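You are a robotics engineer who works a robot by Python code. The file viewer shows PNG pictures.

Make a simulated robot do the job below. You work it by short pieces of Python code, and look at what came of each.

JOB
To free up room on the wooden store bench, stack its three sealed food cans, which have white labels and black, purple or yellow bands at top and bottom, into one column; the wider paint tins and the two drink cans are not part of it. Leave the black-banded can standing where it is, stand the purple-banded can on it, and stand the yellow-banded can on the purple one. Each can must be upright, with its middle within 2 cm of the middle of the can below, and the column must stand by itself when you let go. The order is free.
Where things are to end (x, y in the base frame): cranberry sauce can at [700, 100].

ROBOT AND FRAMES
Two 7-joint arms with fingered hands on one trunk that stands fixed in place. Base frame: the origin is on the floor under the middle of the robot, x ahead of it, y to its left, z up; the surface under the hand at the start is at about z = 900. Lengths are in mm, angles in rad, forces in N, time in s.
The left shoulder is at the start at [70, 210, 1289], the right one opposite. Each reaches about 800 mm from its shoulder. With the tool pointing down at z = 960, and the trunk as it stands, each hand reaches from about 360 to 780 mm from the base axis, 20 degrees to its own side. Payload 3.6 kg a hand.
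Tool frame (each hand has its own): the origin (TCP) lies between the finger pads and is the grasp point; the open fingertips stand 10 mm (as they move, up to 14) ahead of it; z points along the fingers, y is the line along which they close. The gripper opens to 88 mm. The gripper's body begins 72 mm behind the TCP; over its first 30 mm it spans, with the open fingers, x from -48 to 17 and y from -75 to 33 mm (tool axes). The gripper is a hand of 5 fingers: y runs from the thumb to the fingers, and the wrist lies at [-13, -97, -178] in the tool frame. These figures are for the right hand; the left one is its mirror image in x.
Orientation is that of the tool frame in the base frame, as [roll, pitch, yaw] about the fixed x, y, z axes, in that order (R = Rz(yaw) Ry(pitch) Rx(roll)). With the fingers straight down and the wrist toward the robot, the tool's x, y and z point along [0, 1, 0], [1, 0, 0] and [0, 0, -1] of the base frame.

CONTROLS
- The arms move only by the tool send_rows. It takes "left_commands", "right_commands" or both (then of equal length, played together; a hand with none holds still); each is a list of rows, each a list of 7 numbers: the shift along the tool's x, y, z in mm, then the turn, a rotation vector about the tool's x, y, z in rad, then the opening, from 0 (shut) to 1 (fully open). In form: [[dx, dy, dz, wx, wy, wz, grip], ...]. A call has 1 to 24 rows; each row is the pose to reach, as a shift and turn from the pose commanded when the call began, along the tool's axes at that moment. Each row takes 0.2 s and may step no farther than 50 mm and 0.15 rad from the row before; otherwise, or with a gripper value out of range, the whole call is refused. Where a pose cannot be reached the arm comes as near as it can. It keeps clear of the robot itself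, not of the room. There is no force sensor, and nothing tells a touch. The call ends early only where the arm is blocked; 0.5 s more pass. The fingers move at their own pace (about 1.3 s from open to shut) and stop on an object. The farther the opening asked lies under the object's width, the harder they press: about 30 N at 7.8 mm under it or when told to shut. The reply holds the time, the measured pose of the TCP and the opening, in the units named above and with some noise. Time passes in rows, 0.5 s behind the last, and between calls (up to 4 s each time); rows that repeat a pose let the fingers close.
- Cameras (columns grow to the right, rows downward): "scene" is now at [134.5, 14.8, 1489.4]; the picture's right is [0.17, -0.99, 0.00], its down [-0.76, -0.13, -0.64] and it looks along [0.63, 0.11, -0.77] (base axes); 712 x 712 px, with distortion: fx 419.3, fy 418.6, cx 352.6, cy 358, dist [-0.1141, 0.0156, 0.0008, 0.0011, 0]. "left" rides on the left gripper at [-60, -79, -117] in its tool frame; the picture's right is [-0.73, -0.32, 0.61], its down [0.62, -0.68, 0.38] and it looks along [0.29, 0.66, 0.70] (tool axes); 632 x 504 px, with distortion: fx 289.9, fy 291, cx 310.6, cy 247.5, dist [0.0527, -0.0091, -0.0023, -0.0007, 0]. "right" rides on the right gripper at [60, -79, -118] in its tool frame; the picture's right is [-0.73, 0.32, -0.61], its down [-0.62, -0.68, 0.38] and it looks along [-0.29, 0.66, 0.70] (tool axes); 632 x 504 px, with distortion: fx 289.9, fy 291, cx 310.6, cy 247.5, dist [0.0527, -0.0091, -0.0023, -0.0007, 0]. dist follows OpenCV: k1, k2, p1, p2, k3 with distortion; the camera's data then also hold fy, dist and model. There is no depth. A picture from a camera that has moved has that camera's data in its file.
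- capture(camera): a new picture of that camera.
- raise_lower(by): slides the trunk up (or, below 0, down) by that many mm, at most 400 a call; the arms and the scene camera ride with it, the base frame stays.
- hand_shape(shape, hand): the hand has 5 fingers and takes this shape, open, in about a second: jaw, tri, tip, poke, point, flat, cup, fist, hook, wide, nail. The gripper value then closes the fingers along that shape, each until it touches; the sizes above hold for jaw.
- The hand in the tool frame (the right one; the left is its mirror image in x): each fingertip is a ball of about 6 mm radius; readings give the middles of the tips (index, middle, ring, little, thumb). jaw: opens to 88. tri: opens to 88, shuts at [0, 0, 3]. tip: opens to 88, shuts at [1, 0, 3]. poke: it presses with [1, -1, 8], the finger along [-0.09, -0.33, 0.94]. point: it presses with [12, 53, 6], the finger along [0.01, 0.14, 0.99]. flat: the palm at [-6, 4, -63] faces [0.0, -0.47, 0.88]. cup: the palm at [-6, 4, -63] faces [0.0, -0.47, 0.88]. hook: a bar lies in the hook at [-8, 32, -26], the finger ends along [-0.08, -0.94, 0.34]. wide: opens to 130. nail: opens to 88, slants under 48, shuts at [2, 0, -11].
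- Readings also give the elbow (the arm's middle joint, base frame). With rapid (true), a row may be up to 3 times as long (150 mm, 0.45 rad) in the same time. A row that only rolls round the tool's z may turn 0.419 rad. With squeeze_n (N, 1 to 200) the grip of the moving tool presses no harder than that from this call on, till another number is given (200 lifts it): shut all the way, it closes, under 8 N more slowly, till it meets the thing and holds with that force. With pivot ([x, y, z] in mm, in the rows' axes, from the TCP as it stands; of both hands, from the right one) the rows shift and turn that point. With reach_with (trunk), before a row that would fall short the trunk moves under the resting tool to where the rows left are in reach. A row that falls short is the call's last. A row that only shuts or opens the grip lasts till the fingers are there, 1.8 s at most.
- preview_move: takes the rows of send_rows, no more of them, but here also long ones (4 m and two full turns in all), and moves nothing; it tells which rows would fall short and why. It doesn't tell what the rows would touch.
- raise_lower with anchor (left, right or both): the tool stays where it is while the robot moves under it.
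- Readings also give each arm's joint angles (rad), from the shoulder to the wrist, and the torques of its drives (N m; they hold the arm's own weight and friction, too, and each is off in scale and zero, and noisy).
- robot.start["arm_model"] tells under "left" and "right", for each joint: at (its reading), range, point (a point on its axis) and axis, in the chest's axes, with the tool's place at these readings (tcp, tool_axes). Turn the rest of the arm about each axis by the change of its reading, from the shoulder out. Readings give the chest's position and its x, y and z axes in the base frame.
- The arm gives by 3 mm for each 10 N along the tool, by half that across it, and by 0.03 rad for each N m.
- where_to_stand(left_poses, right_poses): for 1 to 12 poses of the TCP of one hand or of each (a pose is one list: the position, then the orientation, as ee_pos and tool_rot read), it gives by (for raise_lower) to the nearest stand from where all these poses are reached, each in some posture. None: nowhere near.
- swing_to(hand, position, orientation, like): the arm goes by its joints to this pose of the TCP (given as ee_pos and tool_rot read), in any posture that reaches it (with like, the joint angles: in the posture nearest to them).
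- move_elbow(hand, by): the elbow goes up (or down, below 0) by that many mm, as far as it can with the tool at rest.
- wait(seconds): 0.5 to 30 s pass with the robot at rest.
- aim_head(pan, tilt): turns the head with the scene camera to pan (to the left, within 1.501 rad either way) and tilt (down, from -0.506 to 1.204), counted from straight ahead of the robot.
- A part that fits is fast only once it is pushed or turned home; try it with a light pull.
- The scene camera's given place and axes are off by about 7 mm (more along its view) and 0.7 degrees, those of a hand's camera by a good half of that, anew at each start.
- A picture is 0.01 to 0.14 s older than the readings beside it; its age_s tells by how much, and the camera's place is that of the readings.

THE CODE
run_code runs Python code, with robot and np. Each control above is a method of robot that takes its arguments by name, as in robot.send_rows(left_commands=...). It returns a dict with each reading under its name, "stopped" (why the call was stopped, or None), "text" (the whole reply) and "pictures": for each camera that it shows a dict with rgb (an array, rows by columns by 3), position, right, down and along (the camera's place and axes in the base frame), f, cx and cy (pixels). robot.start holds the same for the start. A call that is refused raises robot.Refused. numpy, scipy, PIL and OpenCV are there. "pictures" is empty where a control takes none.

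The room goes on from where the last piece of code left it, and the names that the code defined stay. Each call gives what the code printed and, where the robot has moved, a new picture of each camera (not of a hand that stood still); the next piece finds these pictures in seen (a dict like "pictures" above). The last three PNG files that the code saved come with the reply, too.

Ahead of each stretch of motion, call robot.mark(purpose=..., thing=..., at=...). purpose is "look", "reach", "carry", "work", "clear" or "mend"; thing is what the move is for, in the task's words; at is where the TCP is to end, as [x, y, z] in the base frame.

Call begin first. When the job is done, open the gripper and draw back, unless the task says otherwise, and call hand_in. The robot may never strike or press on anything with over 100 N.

Request:
begin()

```text
The code runs in /workdir/runs/start0.
time: 0.0
left_ee_pos: [521.4, 270.2, 1216.7]
left_tool_rot: [3.14, 0.0, 1.573]
left_gripper_width: 87.8
left_shape: jaw
left_fingertips: [[-5.0, 48.5, 3.1], [8.6, 49.2, 2.5], [23.1, 50.8, 0.5], [35.5, 48.8, -16.6], [-0.4, -49.8, 1.5]]
left_joint angles: [-0.527, 2.194, 0.618, 1.99, 1.536, -0.913, 0.944]
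left_joint torques: [10.58, 5.13, 6.44, -2.49, -0.28, 0.33, -0.03]
left_elbow: [185.9, 447.4, 1442.3]
right_ee_pos: [484.6, -133.9, 1312.2]
right_tool_rot: [-3.141, -0.001, 1.572]
right_gripper_width: 87.4
right_shape: jaw
right_fingertips: [[5.4, 48.3, 1.4], [-9.3, 50.3, 3.0], [-22.6, 49.8, 0.2], [-36.3, 48.3, -15.3], [-0.6, -50.2, 0.8]]
right_joint angles: [-0.382, 2.559, 0.794, 1.972, -1.281, 1.007, -2.016]
right_joint torques: [8.74, 2.82, 3.68, -3.9, -0.32, -0.25, -0.06]
right_elbow: [188.3, -362.8, 1527.1]
trunk travel left (down, up): [-825.0, 115.0]
chest position: [3.3, 2.0, 1288.7]
chest axes: [[1.0, 0.0004, -0.0023], [-0.0004, 1.0, -0.0005], [0.0023, 0.0005, 1.0]]
head pan, tilt: [0.171, 0.873]
at 0 s; pictures: scene, right, left
```

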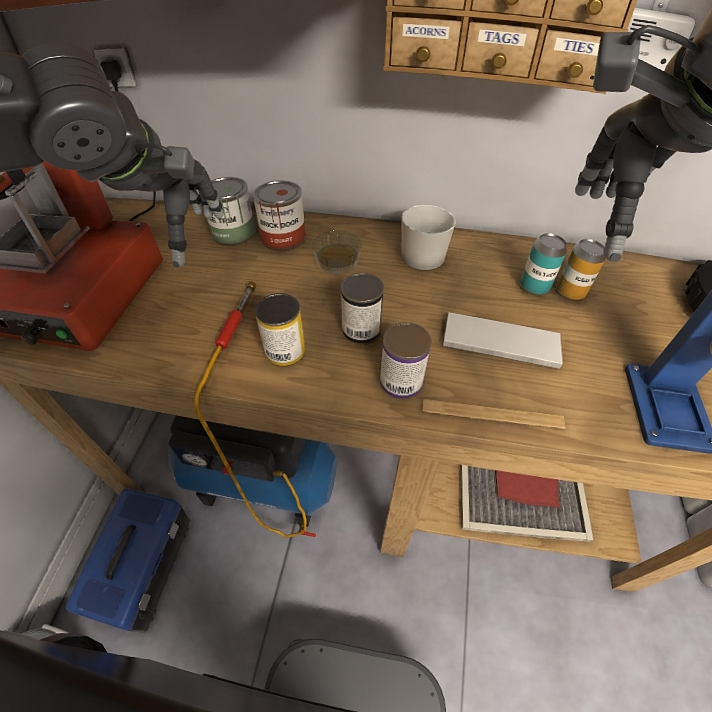

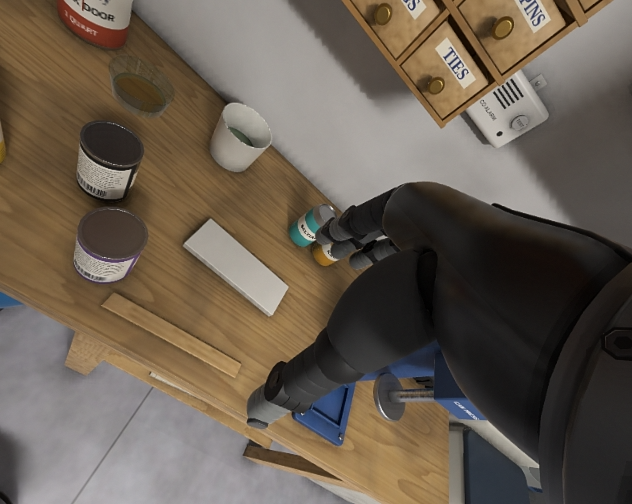

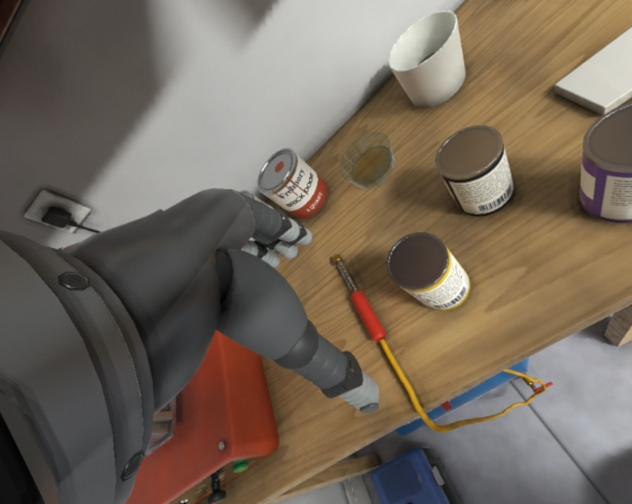

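```python
import numpy as np, cv2, json
from PIL import Image
S=robot.start
print(S.keys())
for k,p in S['pictures'].items():
    print(k,{a:(b if a!='rgb' else b.shape) for a,b in p.items()})
def crop(p,box,sc,name):
    im=Image.fromarray(np.asarray(p['rgb']).astype(np.uint8)).crop(box)
    im=im.resize((im.width*sc,im.height*sc),Image.BICUBIC); im.save(name)
crop(S['pictures']['scene'],(240,255,450,410),5,'a.png')
crop(S['pictures']['left'],(370,90,632,330),4,'b.png')
crop(S['pictures']['right'],(0,100,200,300),5,'c.png')
print(S['arm_model'])
```

```text
dict_keys(['stopped', 'text', 'time', 'left_ee_pos', 'left_tool_rot', 'left_gripper_width', 'left_shape', 'left_fingertips', 'left_joint angles', 'left_joint torques', 'left_elbow', 'right_ee_pos', 'right_tool_rot', 'right_gripper_width', 'right_shape', 'right_fingertips', 'right_joint angles', 'right_joint torques', 'right_elbow', 'trunk travel left (down, up)', 'chest position', 'chest axes', 'head pan, tilt', 'pictures', 'arm_model'])
scene {'position': array([ 134.5,   14.8, 1489.4]), 'right': array([ 1.705e-01, -9.854e-01,  1.000e-04]), 'down': array([-0.7562, -0.1309, -0.6411]), 'along': array([ 0.6317,  0.1092, -0.7675]), 'f': 419.3, 'cx': 352.6, 'cy': 358.0, 'fy': 418.6, 'dist': array([-0.1141,  0.0156,  0.0008,  0.0011,  0.    ]), 'model': 'radial', 'age_s': 0.02, 'rgb': (712, 712, 3)}
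right {'position': array([ 406.2,  -72.9, 1429.8]), 'right': array([ 0.3244, -0.7261,  0.6062]), 'down': array([-0.6819, -0.6237, -0.3822]), 'along': array([ 0.6556, -0.2893, -0.6974]), 'f': 289.9, 'cx': 310.6, 'cy': 247.5, 'fy': 291.0, 'dist': array([ 0.0527, -0.0091, -0.0023, -0.0007,  0.    ]), 'model': 'radial', 'age_s': 0.027, 'rgb': (504, 632, 3)}
left {'position': array([ 443.4,  210.2, 1334.8]), 'right': array([-0.3212, -0.7265, -0.6074]), 'down': array([-0.6828,  0.6222, -0.383 ]), 'along': array([ 0.6561,  0.2917, -0.696 ]), 'f': 289.9, 'cx': 310.6, 'cy': 247.5, 'fy': 291.0, 'dist': array([ 0.0527, -0.0091, -0.0023, -0.0007,  0.    ]), 'model': 'radial', 'age_s': 0.027, 'rgb': (504, 632, 3)}
{'left': {'at': [-0.52726, 2.1937, 0.61785, 1.99002, 1.53659, -0.91211, 0.9437], 'range': [[-1.15192, 2.96706], [-0.40143, 2.56563], [-2.56563, 2.56563], [0.03491, 2.51327], [-2.86234, 2.86234], [-1.41372, 1.41372], [-3.00197, 3.00197]], 'point': [[67.0, 141.7, 0.4], [67.0, 209.6, 0.4], [93.9, 284.4, 46.9], [184.1, 448.9, 155.4], [272.1, 406.9, 149.5], [418.7, 280.3, 108.5], [452.0, 280.4, 64.7]], 'axis': [[0.0, -1.0, -0.0005], [0.8654, 0.0003, -0.5011], [-0.2924, -0.8119, -0.5053], [0.1696, 0.476, -0.863], [-0.7407, 0.6392, 0.207], [-0.6439, -0.5874, -0.4902], [-0.605, -0.0013, 0.7962]], 'slides': [False, False, False, False, False, False, False], 'tcp': [516.3, 267.9, -68.9], 'tool_axes': [[-0.0014, 1.0, 0.0006], [1.0, 0.0014, 0.004], [0.004, 0.0006, -1.0]]}, 'right': {'at': [-0.38188, 2.55795, 0.79412, 1.97257, -1.28072, 1.00636, -2.01533], 'range': [[-1.15192, 2.96706], [-0.40143, 2.56563], [-2.56563, 2.56563], [0.03491, 2.51327], [-2.86234, 2.86234], [-1.41372, 1.41372], [-3.00197, 3.00197]], 'point': [[67.0, -143.0, 0.2], [67.0, -211.0, 0.2], [95.5, -261.7, 71.5], [185.1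, -362.8, 240.9], [259.5, -299.7, 243.7], [380.7, -148.5, 203.0], [414.0, -148.4, 159.1]], 'axis': [[0.0, -1.0, -0.0005], [-0.9288, -0.0002, 0.3706], [0.3092, -0.5515, 0.7748], [-0.5193, 0.5846, 0.6234], [0.6123, 0.7634, -0.2058], [-0.7198, 0.4305, -0.5446], [0.6039, 0.0014, -0.797]], 'slides': [False, False, False, False, False, False, False], 'tcp': [478.1, -135.6, 25.4], 'tool_axes': [[-0.0005, 1.0, 0.0014], [1.0, 0.0005, 0.0027], [0.0027, 0.0014, -1.0]]}}
at 0 s; pictures: a.png, b.png, c.png
```

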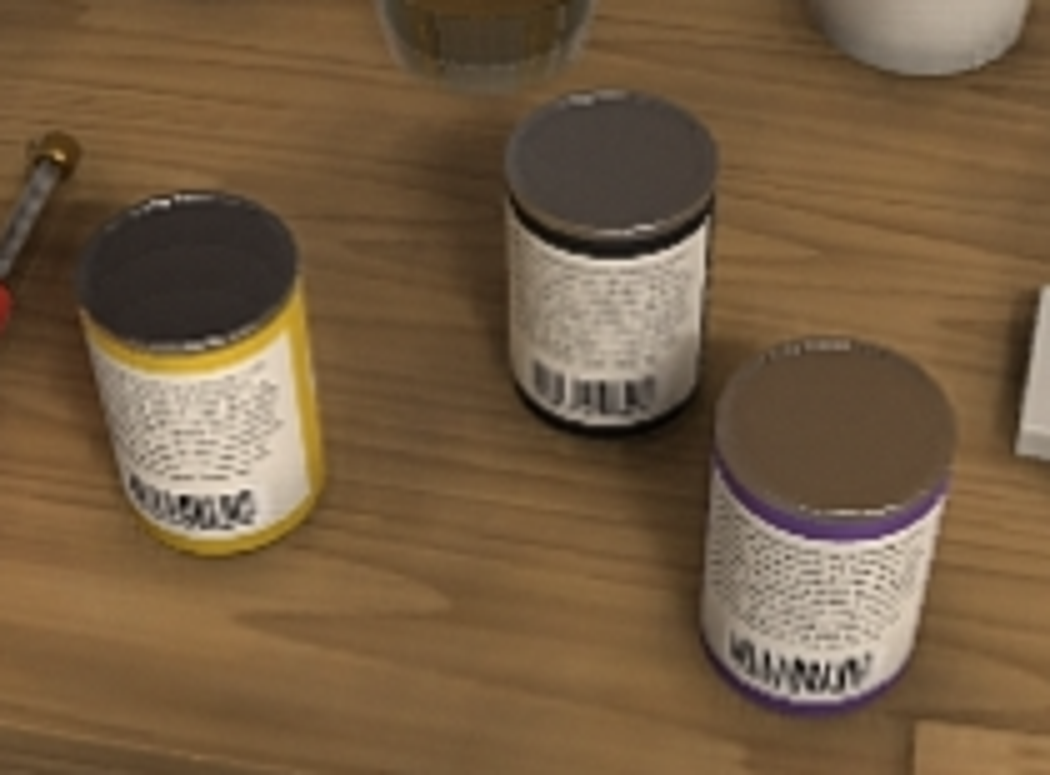

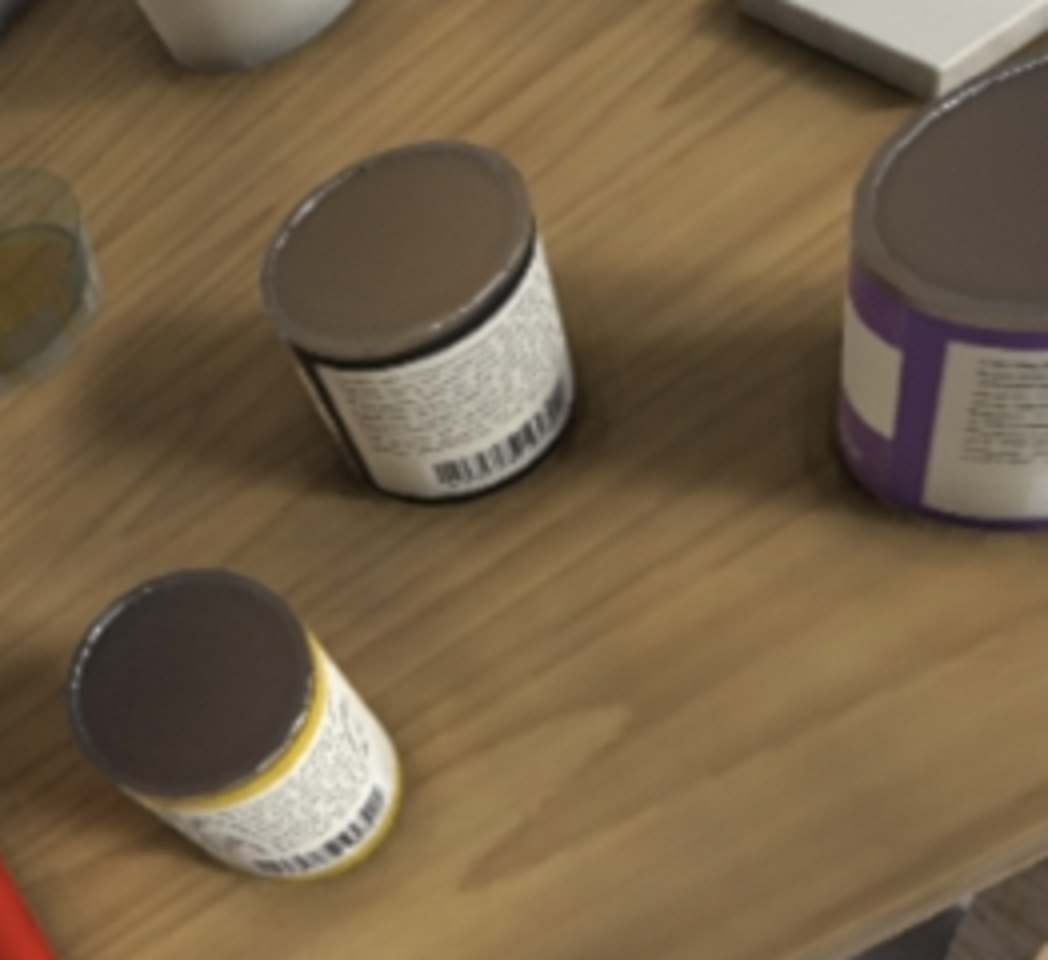

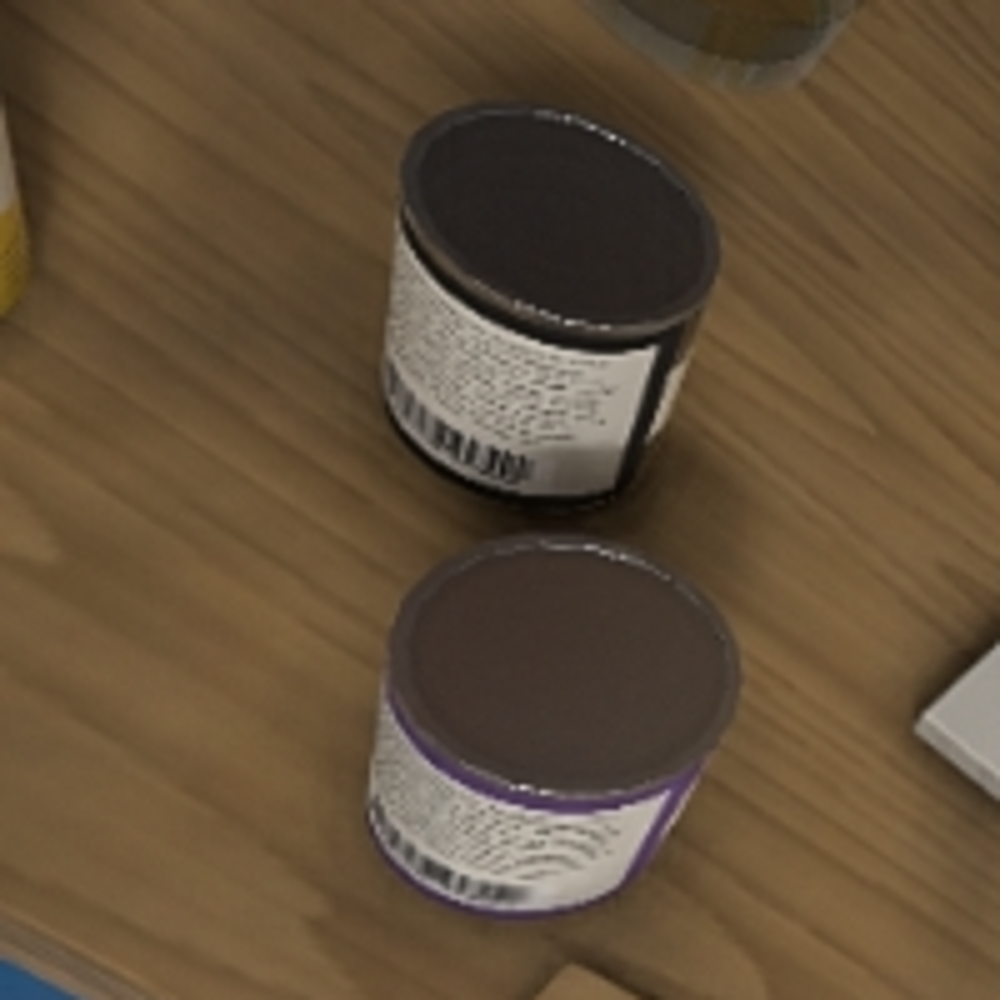

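```python
from scipy.optimize import least_squares
from scipy.spatial.transform import Rotation as Rot
def K(p): return np.array([[p['f'],0,p['cx']],[0,p['fy'],p['cy']],[0,0,1.]])
def Rc(p): return np.array([p['right'],p['down'],p['along']])
def proj(p,X):
    X=np.atleast_2d(X).astype(float)
    c=(X-p['position'])@Rc(p).T
    uv,_=cv2.projectPoints(c.reshape(-1,1,3),np.zeros(3),np.zeros(3),K(p),np.array(p['dist'],float))
    return uv.reshape(-1,2)
def ray(p,uv):
    uv=np.atleast_2d(uv).astype(float)
    n=cv2.undistortPoints(uv.reshape(-1,1,2),K(p),np.array(p['dist'],float)).reshape(-1,2)
    d=np.c_[n,np.ones(len(n))]@Rc(p)
    return d/np.linalg.norm(d,axis=1,keepdims=True)
def onz(p,uv,z):
    d=ray(p,uv); t=(z-p['position'][2])/d[:,2]
    return p['position']+d*t[:,None]
def tri(obs):
    A=np.zeros((3,3));b=np.zeros(3)
    for p,uv in obs:
        d=ray(p,uv)[0];M=np.eye(3)-np.outer(d,d);A+=M;b+=M@p['position']
    X=np.linalg.solve(A,b)
    return X,[np.round(proj(p,X)[0]-uv,1) for p,uv in obs]
P0=S['pictures']
def un(c,off,sc): return np.array(off)+(np.array(c,float)+.5)/sc-.5
sA=lambda c:un(c,(240,255),5); sB=lambda c:un(c,(370,90),4); sC=lambda c:un(c,(0,100),5)
print('black',tri([(P0['scene'],sA((611,163))),(P0['left'],sB((398,250))),(P0['right'],sC((560,217)))]))
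print('purple',tri([(P0['scene'],sA((835,428))),(P0['right'],sC((565,665)))]))
print('yellow',tri([(P0['scene'],sA((189,271))),(P0['left'],sB((193,684)))]))
pts={
'black':{'scene':dict(top=sA([(505,165),(520,122),(560,97),(610,89),(665,100),(703,128),(718,165),(703,203),(660,230),(610,238),(555,228),(518,200)]),bot=sA([(515,395),(545,423),(600,438),(655,430),(690,405)])),
  'left':dict(top=sB([(262,280),(280,225),(330,175),(390,147),(445,140),(500,158),(530,205),(520,255),(480,305),(420,345),(350,360),(290,338)]),bot=sB([(385,495),(440,503),(500,488),(550,455),(575,410)])),
  'right':dict(top=sC([(401,180),(425,125),(495,101),(570,110),(650,150),(705,205),(720,260),(695,308),(610,332),(530,315),(455,272),(412,222)]),bot=sC([(385,420),(420,465),(480,500),(550,516),(610,508)]))},
'purple':{'scene':dict(top=sA([(714,425),(730,378),(775,346),(830,337),(890,350),(938,385),(957,435),(940,482),(895,513),(845,521),(785,508),(735,475)]),bot=sA([(703,660),(735,697),(800,716),(860,708),(905,675)])),
  'right':dict(top=sC([(388,660),(410,595),(470,548),(545,533),(630,548),(705,600),(741,675),(720,745),(660,788),(580,800),(490,778),(420,730)]),bot=sC([(368,825),(395,873),(450,905),(520,918),(590,905)]))},
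'yellow':{'scene':dict(top=sA([(78,285),(92,240),(135,205),(195,190),(255,202),(290,232),(301,268),(285,310),(240,342),(180,353),(125,342),(90,316)]),bot=sA([(135,520),(170,548),(220,557),(275,543),(315,505)])),
  'left':dict(top=sB([(69,690),(85,635),(130,588),(195,568),(255,582),(300,625),(316,680),(298,738),(250,783),(190,801),(125,785),(85,745)]),bot=sB([(270,878),(320,877),(365,853),(395,812),(402,775)]))}}
def cres(p,uv,c,z,r):
    X=onz(p,uv,z); return np.linalg.norm(X[:,:2]-c,axis=1)-r
for n,d in pts.items():
    for cam,e in d.items():
        f=lambda v:np.r_[cres(P0[cam],e['top'],v[:2],v[2],v[3]),cres(P0[cam],e['bot'],v[:2],900,v[3])]
        r=least_squares(f,[650,100,1000,37]); print(n,cam,r.x.round(1),np.abs(r.fun).max().round(1))
    f=lambda v:np.concatenate([np.r_[cres(P0[cam],e['top'],v[:2],v[2],v[3]),cres(P0[cam],e['bot'],v[:2],v[4],v[3])] for cam,e in d.items()])
    r=least_squares(f,[650,100,1000,37,900]); print(n,'all',r.x.round(1),np.abs(r.fun).max().round(1))
```

```text
black (array([ 698.53512886,  101.0074012 , 1007.24055598]), [array([-2.8, -2.1]), array([ 1.1, -0.2]), array([2.2, 3.7])])
purple (array([ 589.7601512 ,   11.24640063, 1002.30151699]), [array([-2.7, -2.1]), array([1.8, 3.8])])
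yellow (array([625.41333225, 229.43968916, 997.96014633]), [array([ 0.2, -0.1]), array([-0. ,  0.4])])
black scene [ 642.4   88.5 1052.2   35.7] 17.4
black left [ 708.3  101.  1000.6   38.7] 1.7
black right [ 702.8  104.6 1008.8   38.1] 1.1
black all [ 696.8  101.1 1010.    37.6  830.3] 25.3
purple scene [ 530.2    7.  1063.4   34.4] 19.0
purple right [ 594.4   14.3 1003.4   38.3] 0.9
purple all [598.   11.6 992.4  39.5 884.2] 6.1
yellow scene [ 566.5  204.9 1057.    34.9] 20.3
yellow left [ 520.3  219.1 1337.3   78.8] 9.1
yellow all [ 440.5   -9.2 1390.5  218.1 1361.5] 8.2
at 0 s; pictures: none, as the robot has not moved
```

```python
init={'black':[700,101],'purple':[590,11],'yellow':[625,229]}
for n,d in pts.items():
    for cam,e in d.items():
        f=lambda v:np.r_[cres(P0[cam],e['top'],v[:2],v[2],v[3]),cres(P0[cam],e['bot'],v[:2],900,v[3])]
        r=least_squares(f,init[n]+[1005,37]); print(n,cam,r.x.round(1),np.abs(r.fun).max().round(1))
    f=lambda v:np.concatenate([np.r_[cres(P0[cam],e['top'],v[:2],v[2],v[3]),cres(P0[cam],e['bot'],v[:2],v[4],v[3])] for cam,e in d.items()])
    r=least_squares(f,init[n]+[1005,37,900]); print(n,'all',r.x.round(1),np.abs(r.fun).max().round(1))
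for nm,uv in dict(mug=(424,258),bowl=(338,258),paintR=(283,240),paintG=(232,235),slab1=(447,313),slab2=(444,345),slab3=(562,335),wallbase=(380,220),benchedge=(350,447),lath=(423,402),red=(160,260),red2=(95,348),gauge=(250,287),blue=(627,368)).items(): print(nm,onz(P0['scene'],uv,900).round())
print(tri([(P0['scene'],(575,69)),(P0['right'],(436,86))]))
print(tri([(P0['scene'],(499,60)),(P0['right'],(382,14))]))
```

```text
black scene [ 699.2   96.2 1003.4   39.1] 1.9
black left [ 708.3  101.  1000.6   38.7] 1.7
black right [ 702.8  104.6 1008.8   38.1] 1.1
black all [ 707.   101.5 1000.1   39.1  895. ] 7.4
purple scene [ 584.     6.8 1005.7   38.5] 1.0
purple right [ 594.4   14.3 1003.4   38.3] 0.9
purple all [598.   11.6 992.4  39.5 884.2] 6.1
yellow scene [ 618.   226.5 1005.8   38.6] 1.6
yellow left [ 626.7  230.3 1001.5   37.4] 1.5
yellow all [632.3 231.8 991.7  39.  882.9] 2.8
mug [[946. -13. 900.]]
bowl [[911. 183. 900.]]
paintR [[961. 330. 900.]]
paintG [[963. 464. 900.]]
slab1 [[770. -70. 900.]]
slab2 [[681. -66. 900.]]
slab3 [[ 749. -299.  900.]]
wallbase [[1089.  108.  900.]]
benchedge [[440.  72. 900.]]
lath [[544. -35. 900.]]
red [[841. 601. 900.]]
red2 [[559. 601. 900.]]
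gauge [[779. 351. 900.]]
blue [[ 684. -415.  900.]]
(array([ 609.08964877, -118.04885725, 1388.29094716]), [array([ 0.3, -0.5]), array([-0.9,  0.5])])
(array([ 780.42593577,  -66.7287321 , 1352.55927628]), [array([ 0.2, -0.9]), array([-0.9,  0.9])])
at 0 s; pictures: none, as the robot has not moved
```

```python
def adj(p,v):
    q=dict(p); R=Rc(p); 
    U,_,Vt=np.linalg.svd(R); R=U@Vt
    R2=Rot.from_rotvec(v[3:6]).as_matrix()@R
    q['position']=p['position']+R.T@v[:3]
    q['right'],q['down'],q['along']=R2
    return q
cams=['scene','left','right']; names=['black','purple','yellow']
def F(v):
    cv={c:adj(P0[c],v[6*i:6*i+6]) for i,c in enumerate(cams)}
    res=[]
    for i,c in enumerate(cams):
        s=1 if c=='scene' else .55
        res+=list(v[6*i:6*i+3]/(np.array([4,4,6])*s))+list(v[6*i+3:6*i+6]/(0.008*s))
    zt=v[18]; res.append((zt-900)/6)
    for j,n in enumerate(names):
        x,y,h,r=v[19+4*j:23+4*j]
        for c,e in pts[n].items():
            res+=list(cres(cv[c],e['top'],[x,y],zt+h,r)/1.0)+list(cres(cv[c],e['bot'],[x,y],zt,r-.5)/1.5)
    return np.array(res)
v0=np.r_[np.zeros(18),900,700,101,105,38,590,11,105,38,625,229,105,38]
r=least_squares(F,v0,x_scale='jac'); v=r.x
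cov=np.linalg.inv(r.jac.T@r.jac); sd=np.sqrt(np.diag(cov))
np.set_printoptions(suppress=True,precision=3,linewidth=160)
print(v[:18].reshape(3,6)); print(v[18],sd[18]); print(v[19:].reshape(3,4)); print(sd[19:].reshape(3,4)); print(np.sqrt(np.mean(r.fun**2)))
D=[np.pi,0,np.pi/2]
print(robot.where_to_stand(right_poses=[[590,17,980]+D,[590,17,1110]+D,[702,107,1090]+D,[702,107,1180]+D],left_poses=[[625,223,980]+D,[625,223,1220]+D,[702,95,1195]+D,[702,95,1280]+D]))
```

```text
[[-1.103 -8.101  6.888  0.007  0.003  0.012]
 [-0.954  0.065 -5.281  0.007 -0.001 -0.004]
 [-1.217  2.159  2.62   0.005 -0.002 -0.001]]
894.9958261134414 4.5154020140184175
[[703.707 101.738 106.379  38.586]
 [592.362  10.893 106.888  38.264]
 [622.425 231.185 106.95   38.059]]
[[3.606 2.056 1.172 0.38 ]
 [2.874 1.94  1.587 0.397]
 [3.072 2.396 1.442 0.409]]
0.8288667981039337
{'stopped': None, 'text': 'by: None', 'by': None, 'pictures': {}}
at 0 s; pictures: scene
```

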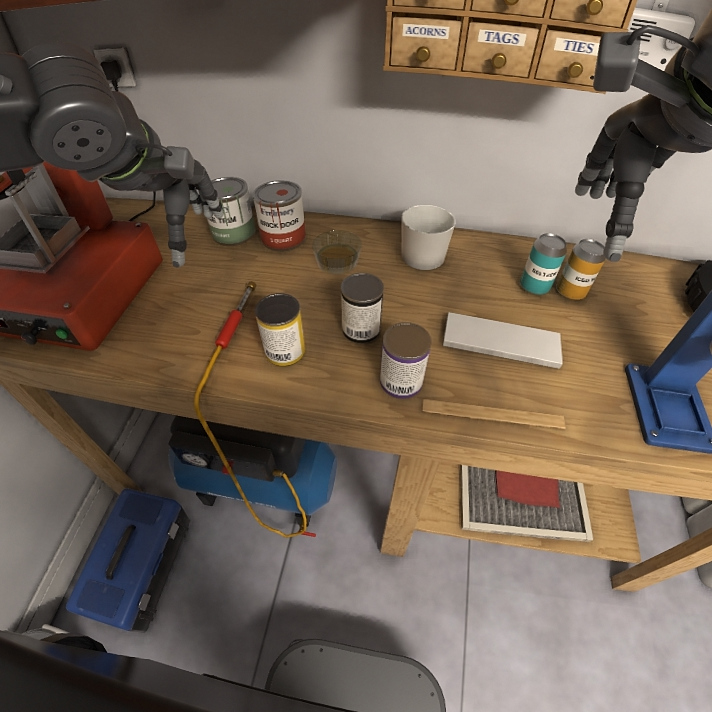

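```python
AM=S['arm_model']
CH=np.array(S['chest position']); CA=np.array(S['chest axes'])
def fk(hand,q,dz=0):
    m=AM[hand]; T=np.eye(4); out=[]
    for i in range(7):
        a=np.array(m['axis'][i]);a/=np.linalg.norm(a);p=np.array(m['point'][i])
        out.append((T@np.r_[p,1])[:3])
        R=Rot.from_rotvec(a*(q[i]-m['at'][i])).as_matrix()
        J=np.eye(4);J[:3,:3]=R;J[:3,3]=p-R@p
        T=T@J
    pos=(T@np.r_[m['tcp'],1])[:3]; R=T[:3,:3]@np.array(m['tool_axes']).T
    tb=lambda x:CH+CA.T@x+np.array([0,0,dz])
    return tb(pos),CA.T@R,[tb(o) for o in out]
def ik(hand,pos,R,q0=None,dz=0,w=1.0):
    m=AM[hand]; rg=np.array(m['range']); q0=np.array(m['at'] if q0 is None else q0)
    def f(q):
        p,Rr,_=fk(hand,q,dz); return np.r_[p-pos,300*Rot.from_matrix(Rr@R.T).as_rotvec(),w*(q-q0)]
    r=least_squares(f,np.clip(q0,rg[:,0]+.02,rg[:,1]-.02),bounds=(rg[:,0]+.01,rg[:,1]-.01))
    return r.x,np.linalg.norm(r.fun[:6])
def Rd(yaw=0): return Rot.from_euler('xyz',[np.pi,0,np.pi/2+yaw]).as_matrix()
for hand,ps in dict(right=[[592,17,980],[592,17,1110],[702,107,1090],[702,107,1170]],left=[[623,225,980],[623,225,1220],[702,95,1195],[702,95,1270],[592,5,980],[702,95,1090]]).items():
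    for yaw in ([0,.3,.6,.9] if hand=='right' else [0,-.3,-.6,-.9]):
        for p in ps:
            q,e=ik(hand,np.array(p),Rd(yaw)); print(hand,yaw,p,round(e,1),q.round(2))
```

```text
right 0 [592, 17, 980] 154.6 [-1.14  2.56  0.83  1.98 -2.27  0.73 -1.38]
right 0 [592, 17, 1110] 105.4 [-1.14  2.56  1.1   1.91 -2.02  0.94 -1.62]
right 0 [702, 107, 1090] 226.3 [-1.14  2.56  1.06  1.8  -2.04  0.74 -1.66]
right 0 [702, 107, 1170] 210.7 [-1.14  2.56  1.2   1.76 -1.95  0.84 -1.77]
right 0.3 [592, 17, 980] 141.4 [-1.14  2.56  0.8   1.95 -2.29  0.56 -1.61]
right 0.3 [592, 17, 1110] 89.4 [-1.14  2.56  1.08  1.88 -1.96  0.77 -1.92]
right 0.3 [702, 107, 1090] 214.0 [-1.14  2.56  1.04  1.78 -1.98  0.59 -1.95]
right 0.3 [702, 107, 1170] 197.5 [-1.14  2.56  1.18  1.73 -1.86  0.69 -2.08]
right 0.6 [592, 17, 980] 133.5 [-1.14  2.56  0.78  1.91 -2.21  0.38 -1.94]
right 0.6 [592, 17, 1110] 79.6 [-1.14  2.56  1.05  1.82 -1.79  0.6  -2.32]
right 0.6 [702, 107, 1090] 207.4 [-1.14  2.56  1.03  1.74 -1.81  0.46 -2.34]
right 0.6 [702, 107, 1170] 190.4 [-1.14  2.56  1.17  1.69 -1.68  0.57 -2.47]
right 0.9 [592, 17, 980] 131.9 [-1.14  2.56  0.76  1.86 -1.83  0.24 -2.55]
right 0.9 [592, 17, 1110] 77.7 [-1.14  2.56  1.03  1.76 -1.45  0.5  -2.88]
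right 0.9 [702, 107, 1090] 207.2 [-1.14  2.56  1.01  1.71 -1.46  0.37 -2.89]
right 0.9 [702, 107, 1170] 190.3 [-1.14  2.56  1.15  1.65 -1.37  0.5  -2.97]
left 0 [623, 225, 980] 33.4 [-1.14  2.56  0.51  1.65  0.95 -0.44  1.58]
left 0 [623, 225, 1220] 0.0 [-0.83  2.5   0.77  1.54  1.7  -0.84  0.82]
left 0 [702, 95, 1195] 75.5 [-1.14  2.56  1.17  1.49  1.38 -0.92  1.02]
left 0 [702, 95, 1270] 76.5 [-1.14  2.56  1.35  1.42  1.41 -1.08  0.91]
left 0 [592, 5, 980] 141.5 [-1.14  2.56  0.81  1.96  0.87 -0.72  1.76]
left 0 [702, 95, 1090] 95.3 [-1.14  2.56  0.92  1.59  1.25 -0.7   1.23]
left -0.3 [623, 225, 980] 28.9 [-1.14  2.56  0.46  1.59  1.14 -0.21  1.14]
left -0.3 [623, 225, 1220] 0.0 [-0.91  2.42  0.89  1.49  1.85 -0.81  0.36]
left -0.3 [702, 95, 1195] 66.2 [-1.14  2.56  1.14  1.43  1.58 -0.78  0.61]
left -0.3 [702, 95, 1270] 67.3 [-1.14  2.56  1.33  1.35  1.6  -0.96  0.53]
left -0.3 [592, 5, 980] 128.6 [-1.14  2.56  0.78  1.93  0.85 -0.55  1.52]
left -0.3 [702, 95, 1090] 86.6 [-1.14  2.56  0.9   1.54  1.44 -0.54  0.81]
left -0.6 [623, 225, 980] 32.4 [-1.14  2.56  0.42  1.52  2.71 -0.13 -0.66]
left -0.6 [623, 225, 1220] 0.0 [-1.04  2.37  1.06  1.38  2.04 -0.89 -0.12]
left -0.6 [702, 95, 1195] 65.4 [-1.14  2.56  1.12  1.36  1.88 -0.71  0.12]
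left -0.6 [702, 95, 1270] 66.7 [-1.14  2.56  1.31  1.28  1.85 -0.9   0.1 ]
left -0.6 [592, 5, 980] 121.0 [-1.14  2.56  0.76  1.89  0.95 -0.37  1.19]
left -0.6 [702, 95, 1090] 85.7 [-1.14  2.56  0.87  1.48  1.84 -0.44  0.21]
left -0.9 [623, 225, 980] 47.9 [-1.14  2.56  0.47  1.47  2.85 -0.31 -1.05]
left -0.9 [623, 225, 1220] 0.0 [-1.14  2.39  1.19  1.22  2.22 -1.04 -0.57]
left -0.9 [702, 95, 1195] 73.2 [-1.14  2.56  1.09  1.3   2.2  -0.73 -0.39]
left -0.9 [702, 95, 1270] 74.6 [-1.14  2.56  1.28  1.22  2.11 -0.91 -0.34]
left -0.9 [592, 5, 980] 120.0 [-1.14  2.56  0.74  1.84  1.38 -0.22  0.52]
left -0.9 [702, 95, 1090] 92.8 [-1.14  2.56  0.85  1.43  2.31 -0.46 -0.47]
at 0 s; pictures: none, as the robot has not moved
```

```python
rng=np.random.default_rng(0)
def ikall(hand,pos,R,dz=0,n=12):
    rg=np.array(AM[hand]['range']); sols=[]
    for k in range(n):
        q0=rg[:,0]+(rg[:,1]-rg[:,0])*rng.uniform(.15,.85,7)
        q,e=ik(hand,np.array(pos,float),R,q0,dz,w=0.3)
        sols.append((e,np.min(np.minimum(q-rg[:,0],rg[:,1]-q)),q))
    ok=[s for s in sols if s[0]<1.5]
    if ok: return sorted(ok,key=lambda s:-s[1])
    return [min(sols,key=lambda s:s[0])]
import time;t=time.time()
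for hand,ps in dict(right=[[592,17,980],[702,107,1090]],left=[[623,225,980],[702,95,1195],[702,95,1270],[592,5,980],[702,95,1090]]).items():
    for yaw in ([0,.5] if hand=='right' else [0,-.5]):
        for p in ps:
            s=ikall(hand,p,Rd(yaw),n=8); print(hand,yaw,p,len(s),round(s[0][0],1),round(s[0][1],2),s[0][2].round(2),fk(hand,s[0][2])[2][3].round())
print(time.time()-t)
```

```text
right 0 [592, 17, 980] 4 0.0 0.4 [ 1.58  0.17 -2.02  1.41  0.93 -1.01  1.58] [ 377. -234. 1280.]
right 0 [702, 107, 1090] 1 12.7 0.01 [ 1.53 -0.39 -1.56  0.25  1.1  -1.02  0.78] [ 342.  -65. 1277.]
right 0.5 [592, 17, 980] 6 0.0 0.57 [ 1.56  0.28 -1.99  1.42  1.04 -0.69  1.  ] [ 372. -269. 1275.]
right 0.5 [702, 107, 1090] 1 8.4 0.01 [ 1.44 -0.39 -0.52  0.2   0.48 -0.96 -0.02] [ 349.  -79. 1277.]
left 0 [623, 225, 980] 7 0.0 0.58 [ 1.56  0.75 -1.99  1.51 -2.19  0.76 -1.99] [ 313.  401. 1276.]
left 0 [702, 95, 1195] 5 0.0 0.35 [ 1.87  0.28 -1.87  1.01 -1.67  1.07 -2.34] [ 362.  271. 1369.]
left 0 [702, 95, 1270] 6 0.0 0.25 [ 2.14  0.13 -2.31  0.86 -1.08  0.97 -2.53] [ 339.  229. 1439.]
left 0 [592, 5, 980] 5 0.0 0.28 [ 1.43  0.28 -1.8   1.46  0.79 -1.14  1.45] [ 369.  269. 1240.]
left 0 [702, 95, 1090] 6 0.0 0.07 [ 1.2   0.2  -0.86  1.06  0.55 -1.35  0.6 ] [ 361.  252. 1195.]
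left -0.5 [623, 225, 980] 7 0.0 0.56 [ 1.09  0.79 -1.23  1.39  1.21 -0.85  0.07] [ 283.  411. 1189.]
left -0.5 [702, 95, 1195] 5 0.0 0.01 [ 1.39  0.19 -0.72  0.92  0.89 -1.4  -0.03] [ 374.  252. 1256.]
left -0.5 [702, 95, 1270] 6 0.0 0.12 [ 1.73  0.24 -1.22  0.75  1.39 -1.3  -0.  ] [ 369.  258. 1347.]
left -0.5 [592, 5, 980] 6 0.0 0.63 [ 1.45  0.37 -1.82  1.46  0.98 -0.78  0.89] [ 363.  298. 1247.]
left -0.5 [702, 95, 1090] 8 0.0 0.52 [ 1.53  0.36 -1.57  0.97  1.47 -0.9   0.13] [ 367.  294. 1278.]
56.55741262435913
at 0 s; pictures: none, as the robot has not moved
```

```python
_c={h:(np.array(AM[h]['axis'])/np.linalg.norm(AM[h]['axis'],axis=1,keepdims=True),np.array(AM[h]['point']),np.array(AM[h]['at']),np.array(AM[h]['range'])) for h in AM}
def rod(a,t):
    Kk=np.array([[0,-a[2],a[1]],[a[2],0,-a[0]],[-a[1],a[0],0]]);return np.eye(3)+np.sin(t)*Kk+(1-np.cos(t))*Kk@Kk
def fkj(h,q,dz=0):
    ax,pt,at,rg=_c[h]; R=CA.T.copy(); t=CH+[0,0,dz]; A=[];Pp=[]
    for i in range(7):
        A.append(R@ax[i]);Pp.append(R@pt[i]+t)
        Ri=rod(ax[i],q[i]-at[i]); t=t+R@(pt[i]-Ri@pt[i]); R=R@Ri
    p=R@AM[h]['tcp']+t; A=np.array(A);Pp=np.array(Pp)
    return p,R@np.array(AM[h]['tool_axes']).T,np.r_[np.cross(A,p-Pp).T,300*A.T],Pp
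def ik2(h,pos,R,q0,dz=0,it=150):
    rg=_c[h][3];q=np.array(q0,float);mid=rg.mean(1);half=(rg[:,1]-rg[:,0])/2
    for k in range(it):
        p,Rr,J,_=fkj(h,q,dz); e=np.r_[pos-p,300*Rot.from_matrix(R@Rr.T).as_rotvec()]
        Ji=J.T@np.linalg.inv(J@J.T+100*np.eye(6))
        g=0.02*(1/(q-rg[:,0]+.02)**2-1/(rg[:,1]-q+.02)**2); g=np.clip(g,-.1,.1)*(k<it-15)
        dq=Ji@e+(np.eye(7)-np.linalg.pinv(J)@J)@g
        q=np.clip(q+dq*min(1,.3/(np.abs(dq).max()+1e-9)),rg[:,0]+.01,rg[:,1]-.01)
    return q,np.linalg.norm(e),np.min(np.minimum(q-rg[:,0],rg[:,1]-q))
qn=np.array([1.45,.37,-1.82,1.46,.98,-.78,.89])
for dz in (0,90):
  for yaw in (-.3,-.5,-.7,-.9):
    o=[]
    for p in [[592,5,1120],[592,5,980],[702,95,1090],[702,95,1160],[623,225,980],[623,225,1220],[702,95,1195],[702,95,1260]]:
        q,e,m=ik2('left',np.array(p),Rd(yaw),qn,dz); o.append((round(e),round(float(m),2)))
    print(dz,yaw,o)
q1,e,m=ik2('left',np.array([592,5,1120]),Rd(-.6),qn); print(q1,e,m)
q0=np.array(AM['left']['at'])
for s in np.linspace(0,1,11):
    p,R,_,Pp=fkj('left',q0+(q1-q0)*s); print(round(s,1),p.round(),'z',R[:,2].round(2),'elbow',Pp[3].round(),'wrist',Pp[5].round())
```

```text
0 -0.3 [(0, 0.45), (0, 0.48), (0, 0.51), (0, 0.45), (0, 0.62), (0, 0.37), (0, 0.42), (0, 0.28)]
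0 -0.5 [(0, 0.5), (0, 0.55), (0, 0.52), (0, 0.45), (0, 0.65), (0, 0.38), (0, 0.41), (0, 0.27)]
0 -0.7 [(0, 0.53), (0, 0.62), (0, 0.49), (0, 0.42), (0, 0.63), (0, 0.33), (0, 0.35), (0, 0.19)]
0 -0.9 [(0, 0.54), (0, 0.64), (0, 0.4), (0, 0.29), (0, 0.56), (0, 0.23), (0, 0.21), (0, 0.05)]
90 -0.3 [(0, 0.46), (0, 0.53), (0, 0.58), (0, 0.52), (0, 0.73), (0, 0.47), (0, 0.49), (0, 0.44)]
90 -0.5 [(0, 0.53), (0, 0.62), (0, 0.6), (0, 0.54), (0, 0.76), (0, 0.49), (0, 0.51), (0, 0.44)]
90 -0.7 [(0, 0.59), (0, 0.7), (0, 0.57), (0, 0.51), (0, 0.71), (0, 0.47), (0, 0.48), (0, 0.4)]
90 -0.9 [(0, 0.61), (0, 0.72), (0, 0.47), (0, 0.43), (0, 0.61), (0, 0.42), (0, 0.38), (0, 0.27)]
[ 1.729  0.427 -1.766  1.536  1.352 -0.894  0.635] 2.4257085893322107e-13 0.5196865166741187
0.0 [ 519.  270. 1218.] z [ 0.  0. -1.] elbow [ 188.  451. 1443.] wrist [ 422.  283. 1396.]
0.1 [ 514.  360. 1224.] z [ 0.06 -0.08 -1.  ] elbow [ 138.  484. 1417.] wrist [ 406.  367. 1396.]
0.2 [ 502.  418. 1204.] z [ 0.1  -0.19 -0.98] elbow [ 105.  506. 1372.] wrist [ 388.  432. 1372.]
0.3 [ 499.  436. 1165.] z [ 0.12 -0.32 -0.94] elbow [  95.  517. 1319.] wrist [ 383.  467. 1329.]
0.4 [ 511.  413. 1123.] z [ 0.11 -0.45 -0.89] elbow [ 109.  517. 1266.] wrist [ 397.  469. 1281.]
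0.5 [ 535.  356. 1091.] z [ 0.06 -0.54 -0.84] elbow [ 144.  504. 1225.] wrist [ 428.  437. 1243.]
0.6 [ 561.  275. 1077.] z [-0.02 -0.58 -0.81] elbow [ 193.  481. 1203.] wrist [ 467.  378. 1224.]
0.7 [ 579.  186. 1080.] z [-0.1  -0.55 -0.83] elbow [ 249.  448. 1204.] wrist [ 501.  301. 1227.]
0.8 [ 586.  103. 1091.] z [-0.15 -0.43 -0.89] elbow [ 300.  408. 1228.] wrist [ 522.  217. 1246.]
0.9 [ 587.   40. 1104.] z [-0.12 -0.24 -0.96] elbow [ 339.  362. 1272.] wrist [ 526.  137. 1272.]
1.0 [ 592.    5. 1120.] z [-0. -0. -1.] elbow [ 359.  313. 1329.] wrist [ 519.   70. 1298.]
at 0 s; pictures: none, as the robot has not moved
```

```python
robot.mark(purpose="look",thing="free room left of the arm, by the red machine",at=[521,270,1217])
r=robot.aim_head(pan=0.95,tilt=0.5); print(r['text'])
```

```text
time: 1.5
left_ee_pos: [521.5, 270.3, 1217.1]
left_tool_rot: [-3.141, 0.0, 1.573]
left_gripper_width: 87.8
left_shape: jaw
left_fingertips: [[-5.0, 48.5, 3.1], [8.6, 49.2, 2.5], [23.1, 50.8, 0.5], [35.5, 48.8, -16.6], [-0.4, -49.8, 1.5]]
left_joint angles: [-0.527, 2.194, 0.618, 1.988, 1.539, -0.913, 0.941]
left_joint torques: [10.53, 5.17, 6.38, -2.57, -0.26, 0.34, -0.04]
left_elbow: [185.9, 447.4, 1442.3]
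right_ee_pos: [484.8, -134.3, 1311.9]
right_tool_rot: [-3.139, -0.001, 1.572]
right_gripper_width: 87.4
right_shape: jaw
right_fingertips: [[5.4, 48.3, 1.4], [-9.3, 50.3, 3.0], [-22.6, 49.8, 0.2], [-36.3, 48.3, -15.3], [-0.6, -50.2, 0.8]]
right_joint angles: [-0.382, 2.559, 0.794, 1.972, -1.279, 1.007, -2.018]
right_joint torques: [8.92, 3.18, 3.9, -4.22, -0.25, -0.17, -0.08]
right_elbow: [188.3, -362.8, 1527.1]
trunk travel left (down, up): [-825.0, 115.0]
chest position: [3.3, 2.0, 1288.7]
chest axes: [[1.0, 0.0, -0.0023], [0.0, 1.0, -0.0005], [0.0023, 0.0005, 1.0]]
head pan, tilt: [0.948, 0.499]
at 2 s; pictures: scene
```

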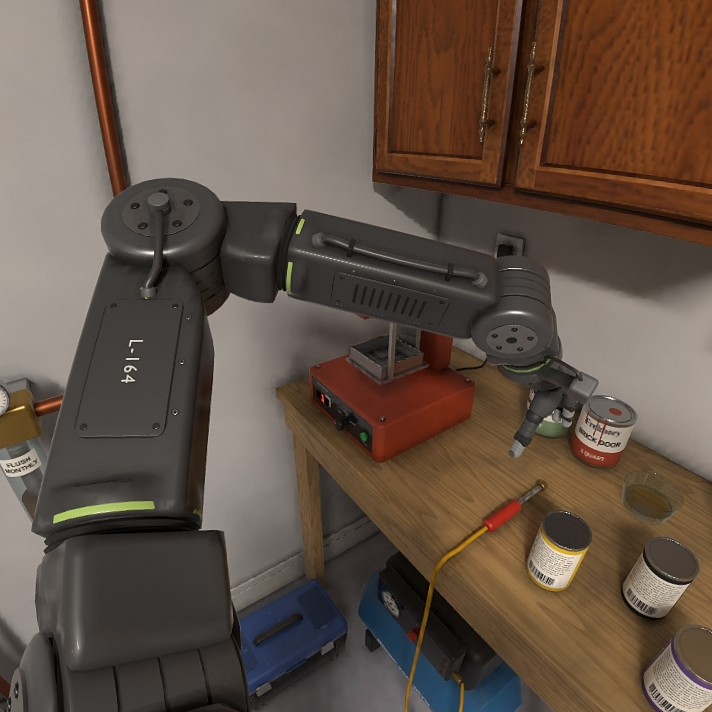

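```python
P1=seen['scene']; print({a:b for a,b in P1.items() if a!='rgb'})
for uv in [(373,181),(500,200),(600,220),(711,243)]:
    d=ray(P1,uv)[0]; print(uv,d,'slope dz/dx',d[2]/d[0],[ (P1['position']+d*(x-P1['position'][0])/d[0]).round() for x in (700,780,850)])
for uv in [(2,27),(50,13),(97,0)]:
    p=P0['scene'];d=ray(p,uv)[0]; print(uv,d[2]/d[0],[ (p['position']+d*(x-p['position'][0])/d[0]).round() for x in (700,780,850)])
crop(P0['left'],(0,0,160,126),6,'a.png')
for uv in [(0,52),(38,0)]:
    p=P0['left'];d=ray(p,uv)[0]; print(uv,d[2]/d[0],[ (p['position']+d*(x-p['position'][0])/d[0]).round() for x in (700,780,850)])
for uv in [(277,390),(380,462),(472,418),(310,400)]: print(onz(P1,uv,897).round())
crop(P1,(500,480,712,712),4,'b.png')
crop(P0['scene'],(356,0,712,160),3,'c.png')
```

```text
{'position': array([ 110.8,   80.5, 1523.5]), 'right': array([ 0.812, -0.583, -0.002]), 'down': array([-0.281, -0.389, -0.877]), 'along': array([ 0.511,  0.713, -0.48 ]), 'f': 419.3, 'cx': 352.6, 'cy': 358.0, 'fy': 418.6, 'dist': array([-0.114,  0.016,  0.001,  0.001,  0.   ]), 'model': 'radial', 'age_s': 0.044}
(373, 181) [ 0.617  0.782 -0.092] slope dz/dx -0.149671581124074 [array([ 700.,  827., 1435.]), array([ 780.,  929., 1423.]), array([ 850., 1017., 1413.])]
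(500, 200) [ 0.808  0.577 -0.122] slope dz/dx -0.15146750665626116 [array([ 700.,  501., 1434.]), array([ 780.,  558., 1422.]), array([ 850.,  608., 1412.])]
(600, 220) [ 0.907  0.395 -0.142] slope dz/dx -0.1570113589289996 [array([ 700.,  337., 1431.]), array([ 780.,  372., 1418.]), array([ 850.,  403., 1407.])]
(711, 243) [ 0.968  0.2   -0.152] slope dz/dx -0.15708864678600504 [array([ 700.,  202., 1431.]), array([ 780.,  219., 1418.]), array([ 850.,  233., 1407.])]
(2, 27) -0.13569725005607236 [array([ 700.,  602., 1413.]), array([ 780.,  685., 1402.]), array([ 850.,  757., 1392.])]
(50, 13) -0.1185217970798905 [array([ 700.,  513., 1422.]), array([ 780.,  583., 1413.]), array([ 850.,  645., 1405.])]
(97, 0) -0.10311714262009986 [array([ 700.,  435., 1431.]), array([ 780.,  495., 1423.]), array([ 850.,  547., 1416.])]
(0, 52) 0.11227858927746927 [array([ 700.,  325., 1364.]), array([ 780.,  361., 1373.]), array([ 850.,  393., 1380.])]
(38, 0) 0.09914143196278871 [array([ 700.,  286., 1360.]), array([ 780.,  309., 1368.]), array([ 850.,  330., 1375.])]
[[503. 984. 897.]]
[[553. 598. 897.]]
[[837. 585. 897.]]
[[552. 890. 897.]]
at 2 s; pictures: a.png, b.png, c.png
```

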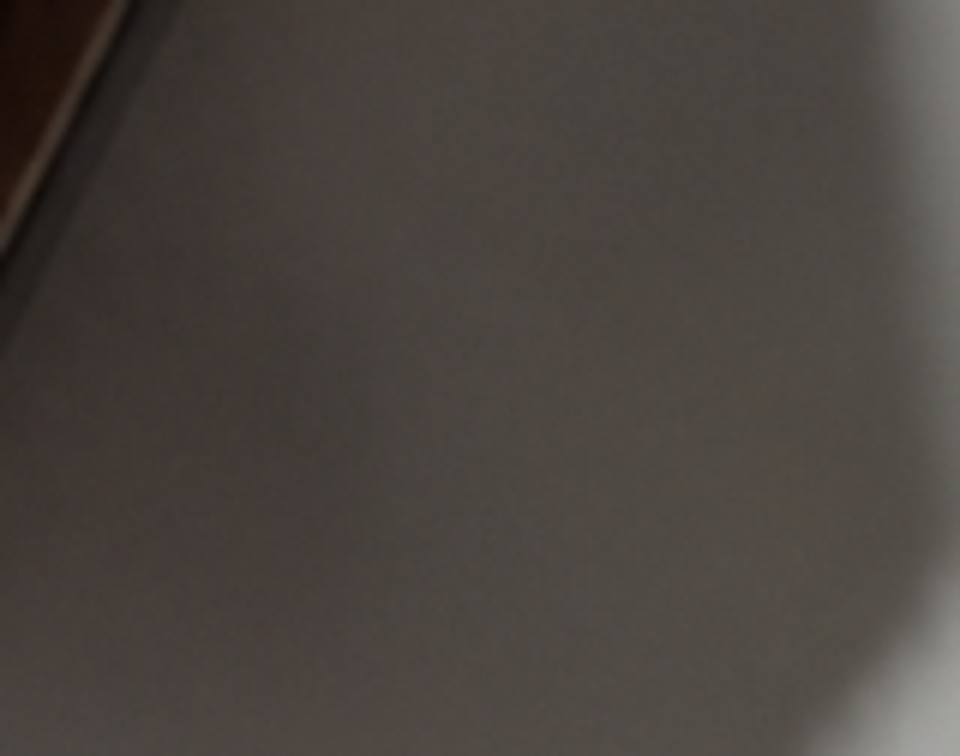

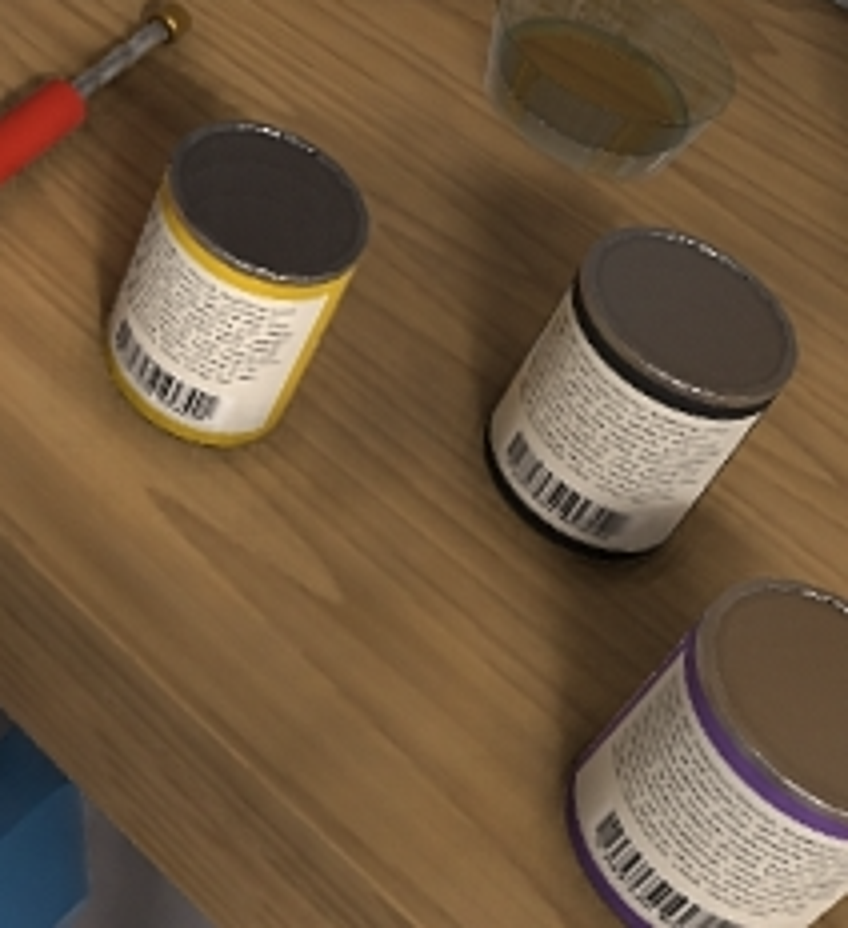

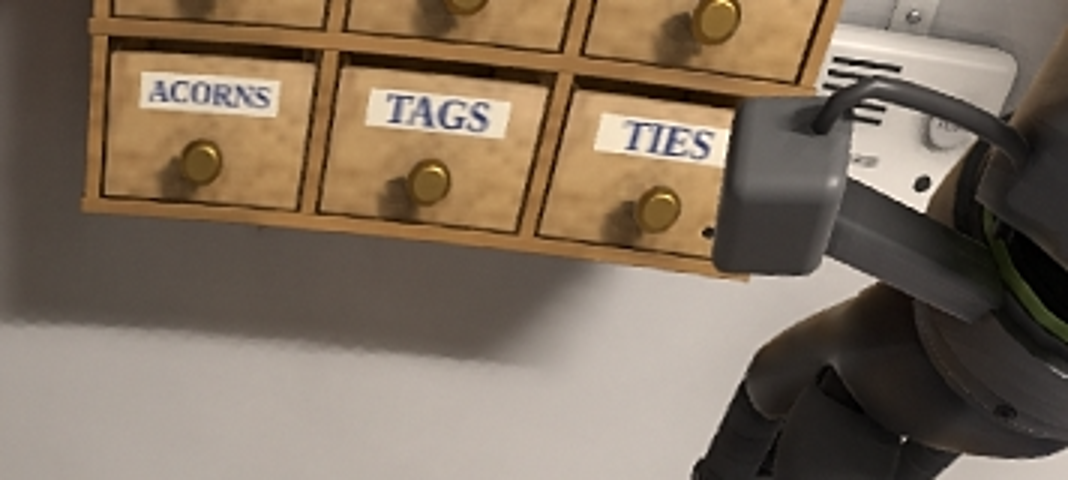

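```python
YAW=-0.5; RG=Rd(YAW); EUL=[np.pi,0,np.pi/2+YAW]
def brief(r,h='left'):
    print(r['stopped'],'t',r['time'],r[h+'_ee_pos'],r[h+'_tool_rot'],'w',r[h+'_gripper_width'],'\n q',r[h+'_joint angles'],'\n tq',r[h+'_joint torques'],'\n tips',r[h+'_fingertips'],'elbow',r[h+'_elbow'],'chest',r['chest position'])
pre=np.array([592,11,1110.])-6*RG[:,0]
ql,e,m=ik2('left',pre,RG,qn); print(ql,e,m)
robot.mark(purpose="reach",thing="purple-banded can",at=pre.round().tolist())
r=robot.aim_head(pan=0.171,tilt=0.873)
r=robot.hand_shape(shape='wide',hand='left'); brief(r)
r=robot.swing_to(hand='left',position=pre.tolist(),orientation=EUL,like=ql.tolist()); brief(r); last=r
```

```text
[ 1.738  0.418 -1.804  1.571  1.266 -0.911  0.814] 2.4099446046748336e-13 0.5022771326272257
None t 3.9 [521.5, 270.2, 1217.1] [-3.141, 0.0, 1.573] w 128.4 
 q [-0.527, 2.194, 0.618, 1.988, 1.539, -0.913, 0.941] 
 tq [10.58, 5.05, 6.5, -2.67, -0.29, 0.34, -0.03] 
 tips [[-4.7, 69.7, -12.0], [8.8, 69.6, -8.8], [22.9, 67.5, -11.1], [37.0, 61.0, -27.1], [-0.1, -70.2, -12.5]] elbow [185.9, 447.4, 1442.3] chest [3.3, 2.0, 1288.7]
None t 8.2 [587.7, 6.4, 1110.8] [3.141, 0.003, 1.069] w 130.0 
 q [1.735, 0.431, -1.803, 1.59, 1.253, -0.909, 0.824] 
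 tq [16.65, 0.13, 7.53, -1.31, -0.26, 0.33, 0.01] 
 tips [[-4.7, 69.7, -12.0], [8.8, 71.4, -10.3], [23.1, 71.0, -14.0], [39.0, 66.0, -33.0], [0.5, -70.8, -13.1]] elbow [358.2, 311.9, 1331.1] chest [3.9, 0.0, 1291.2]
at 8 s; pictures: scene, left
```

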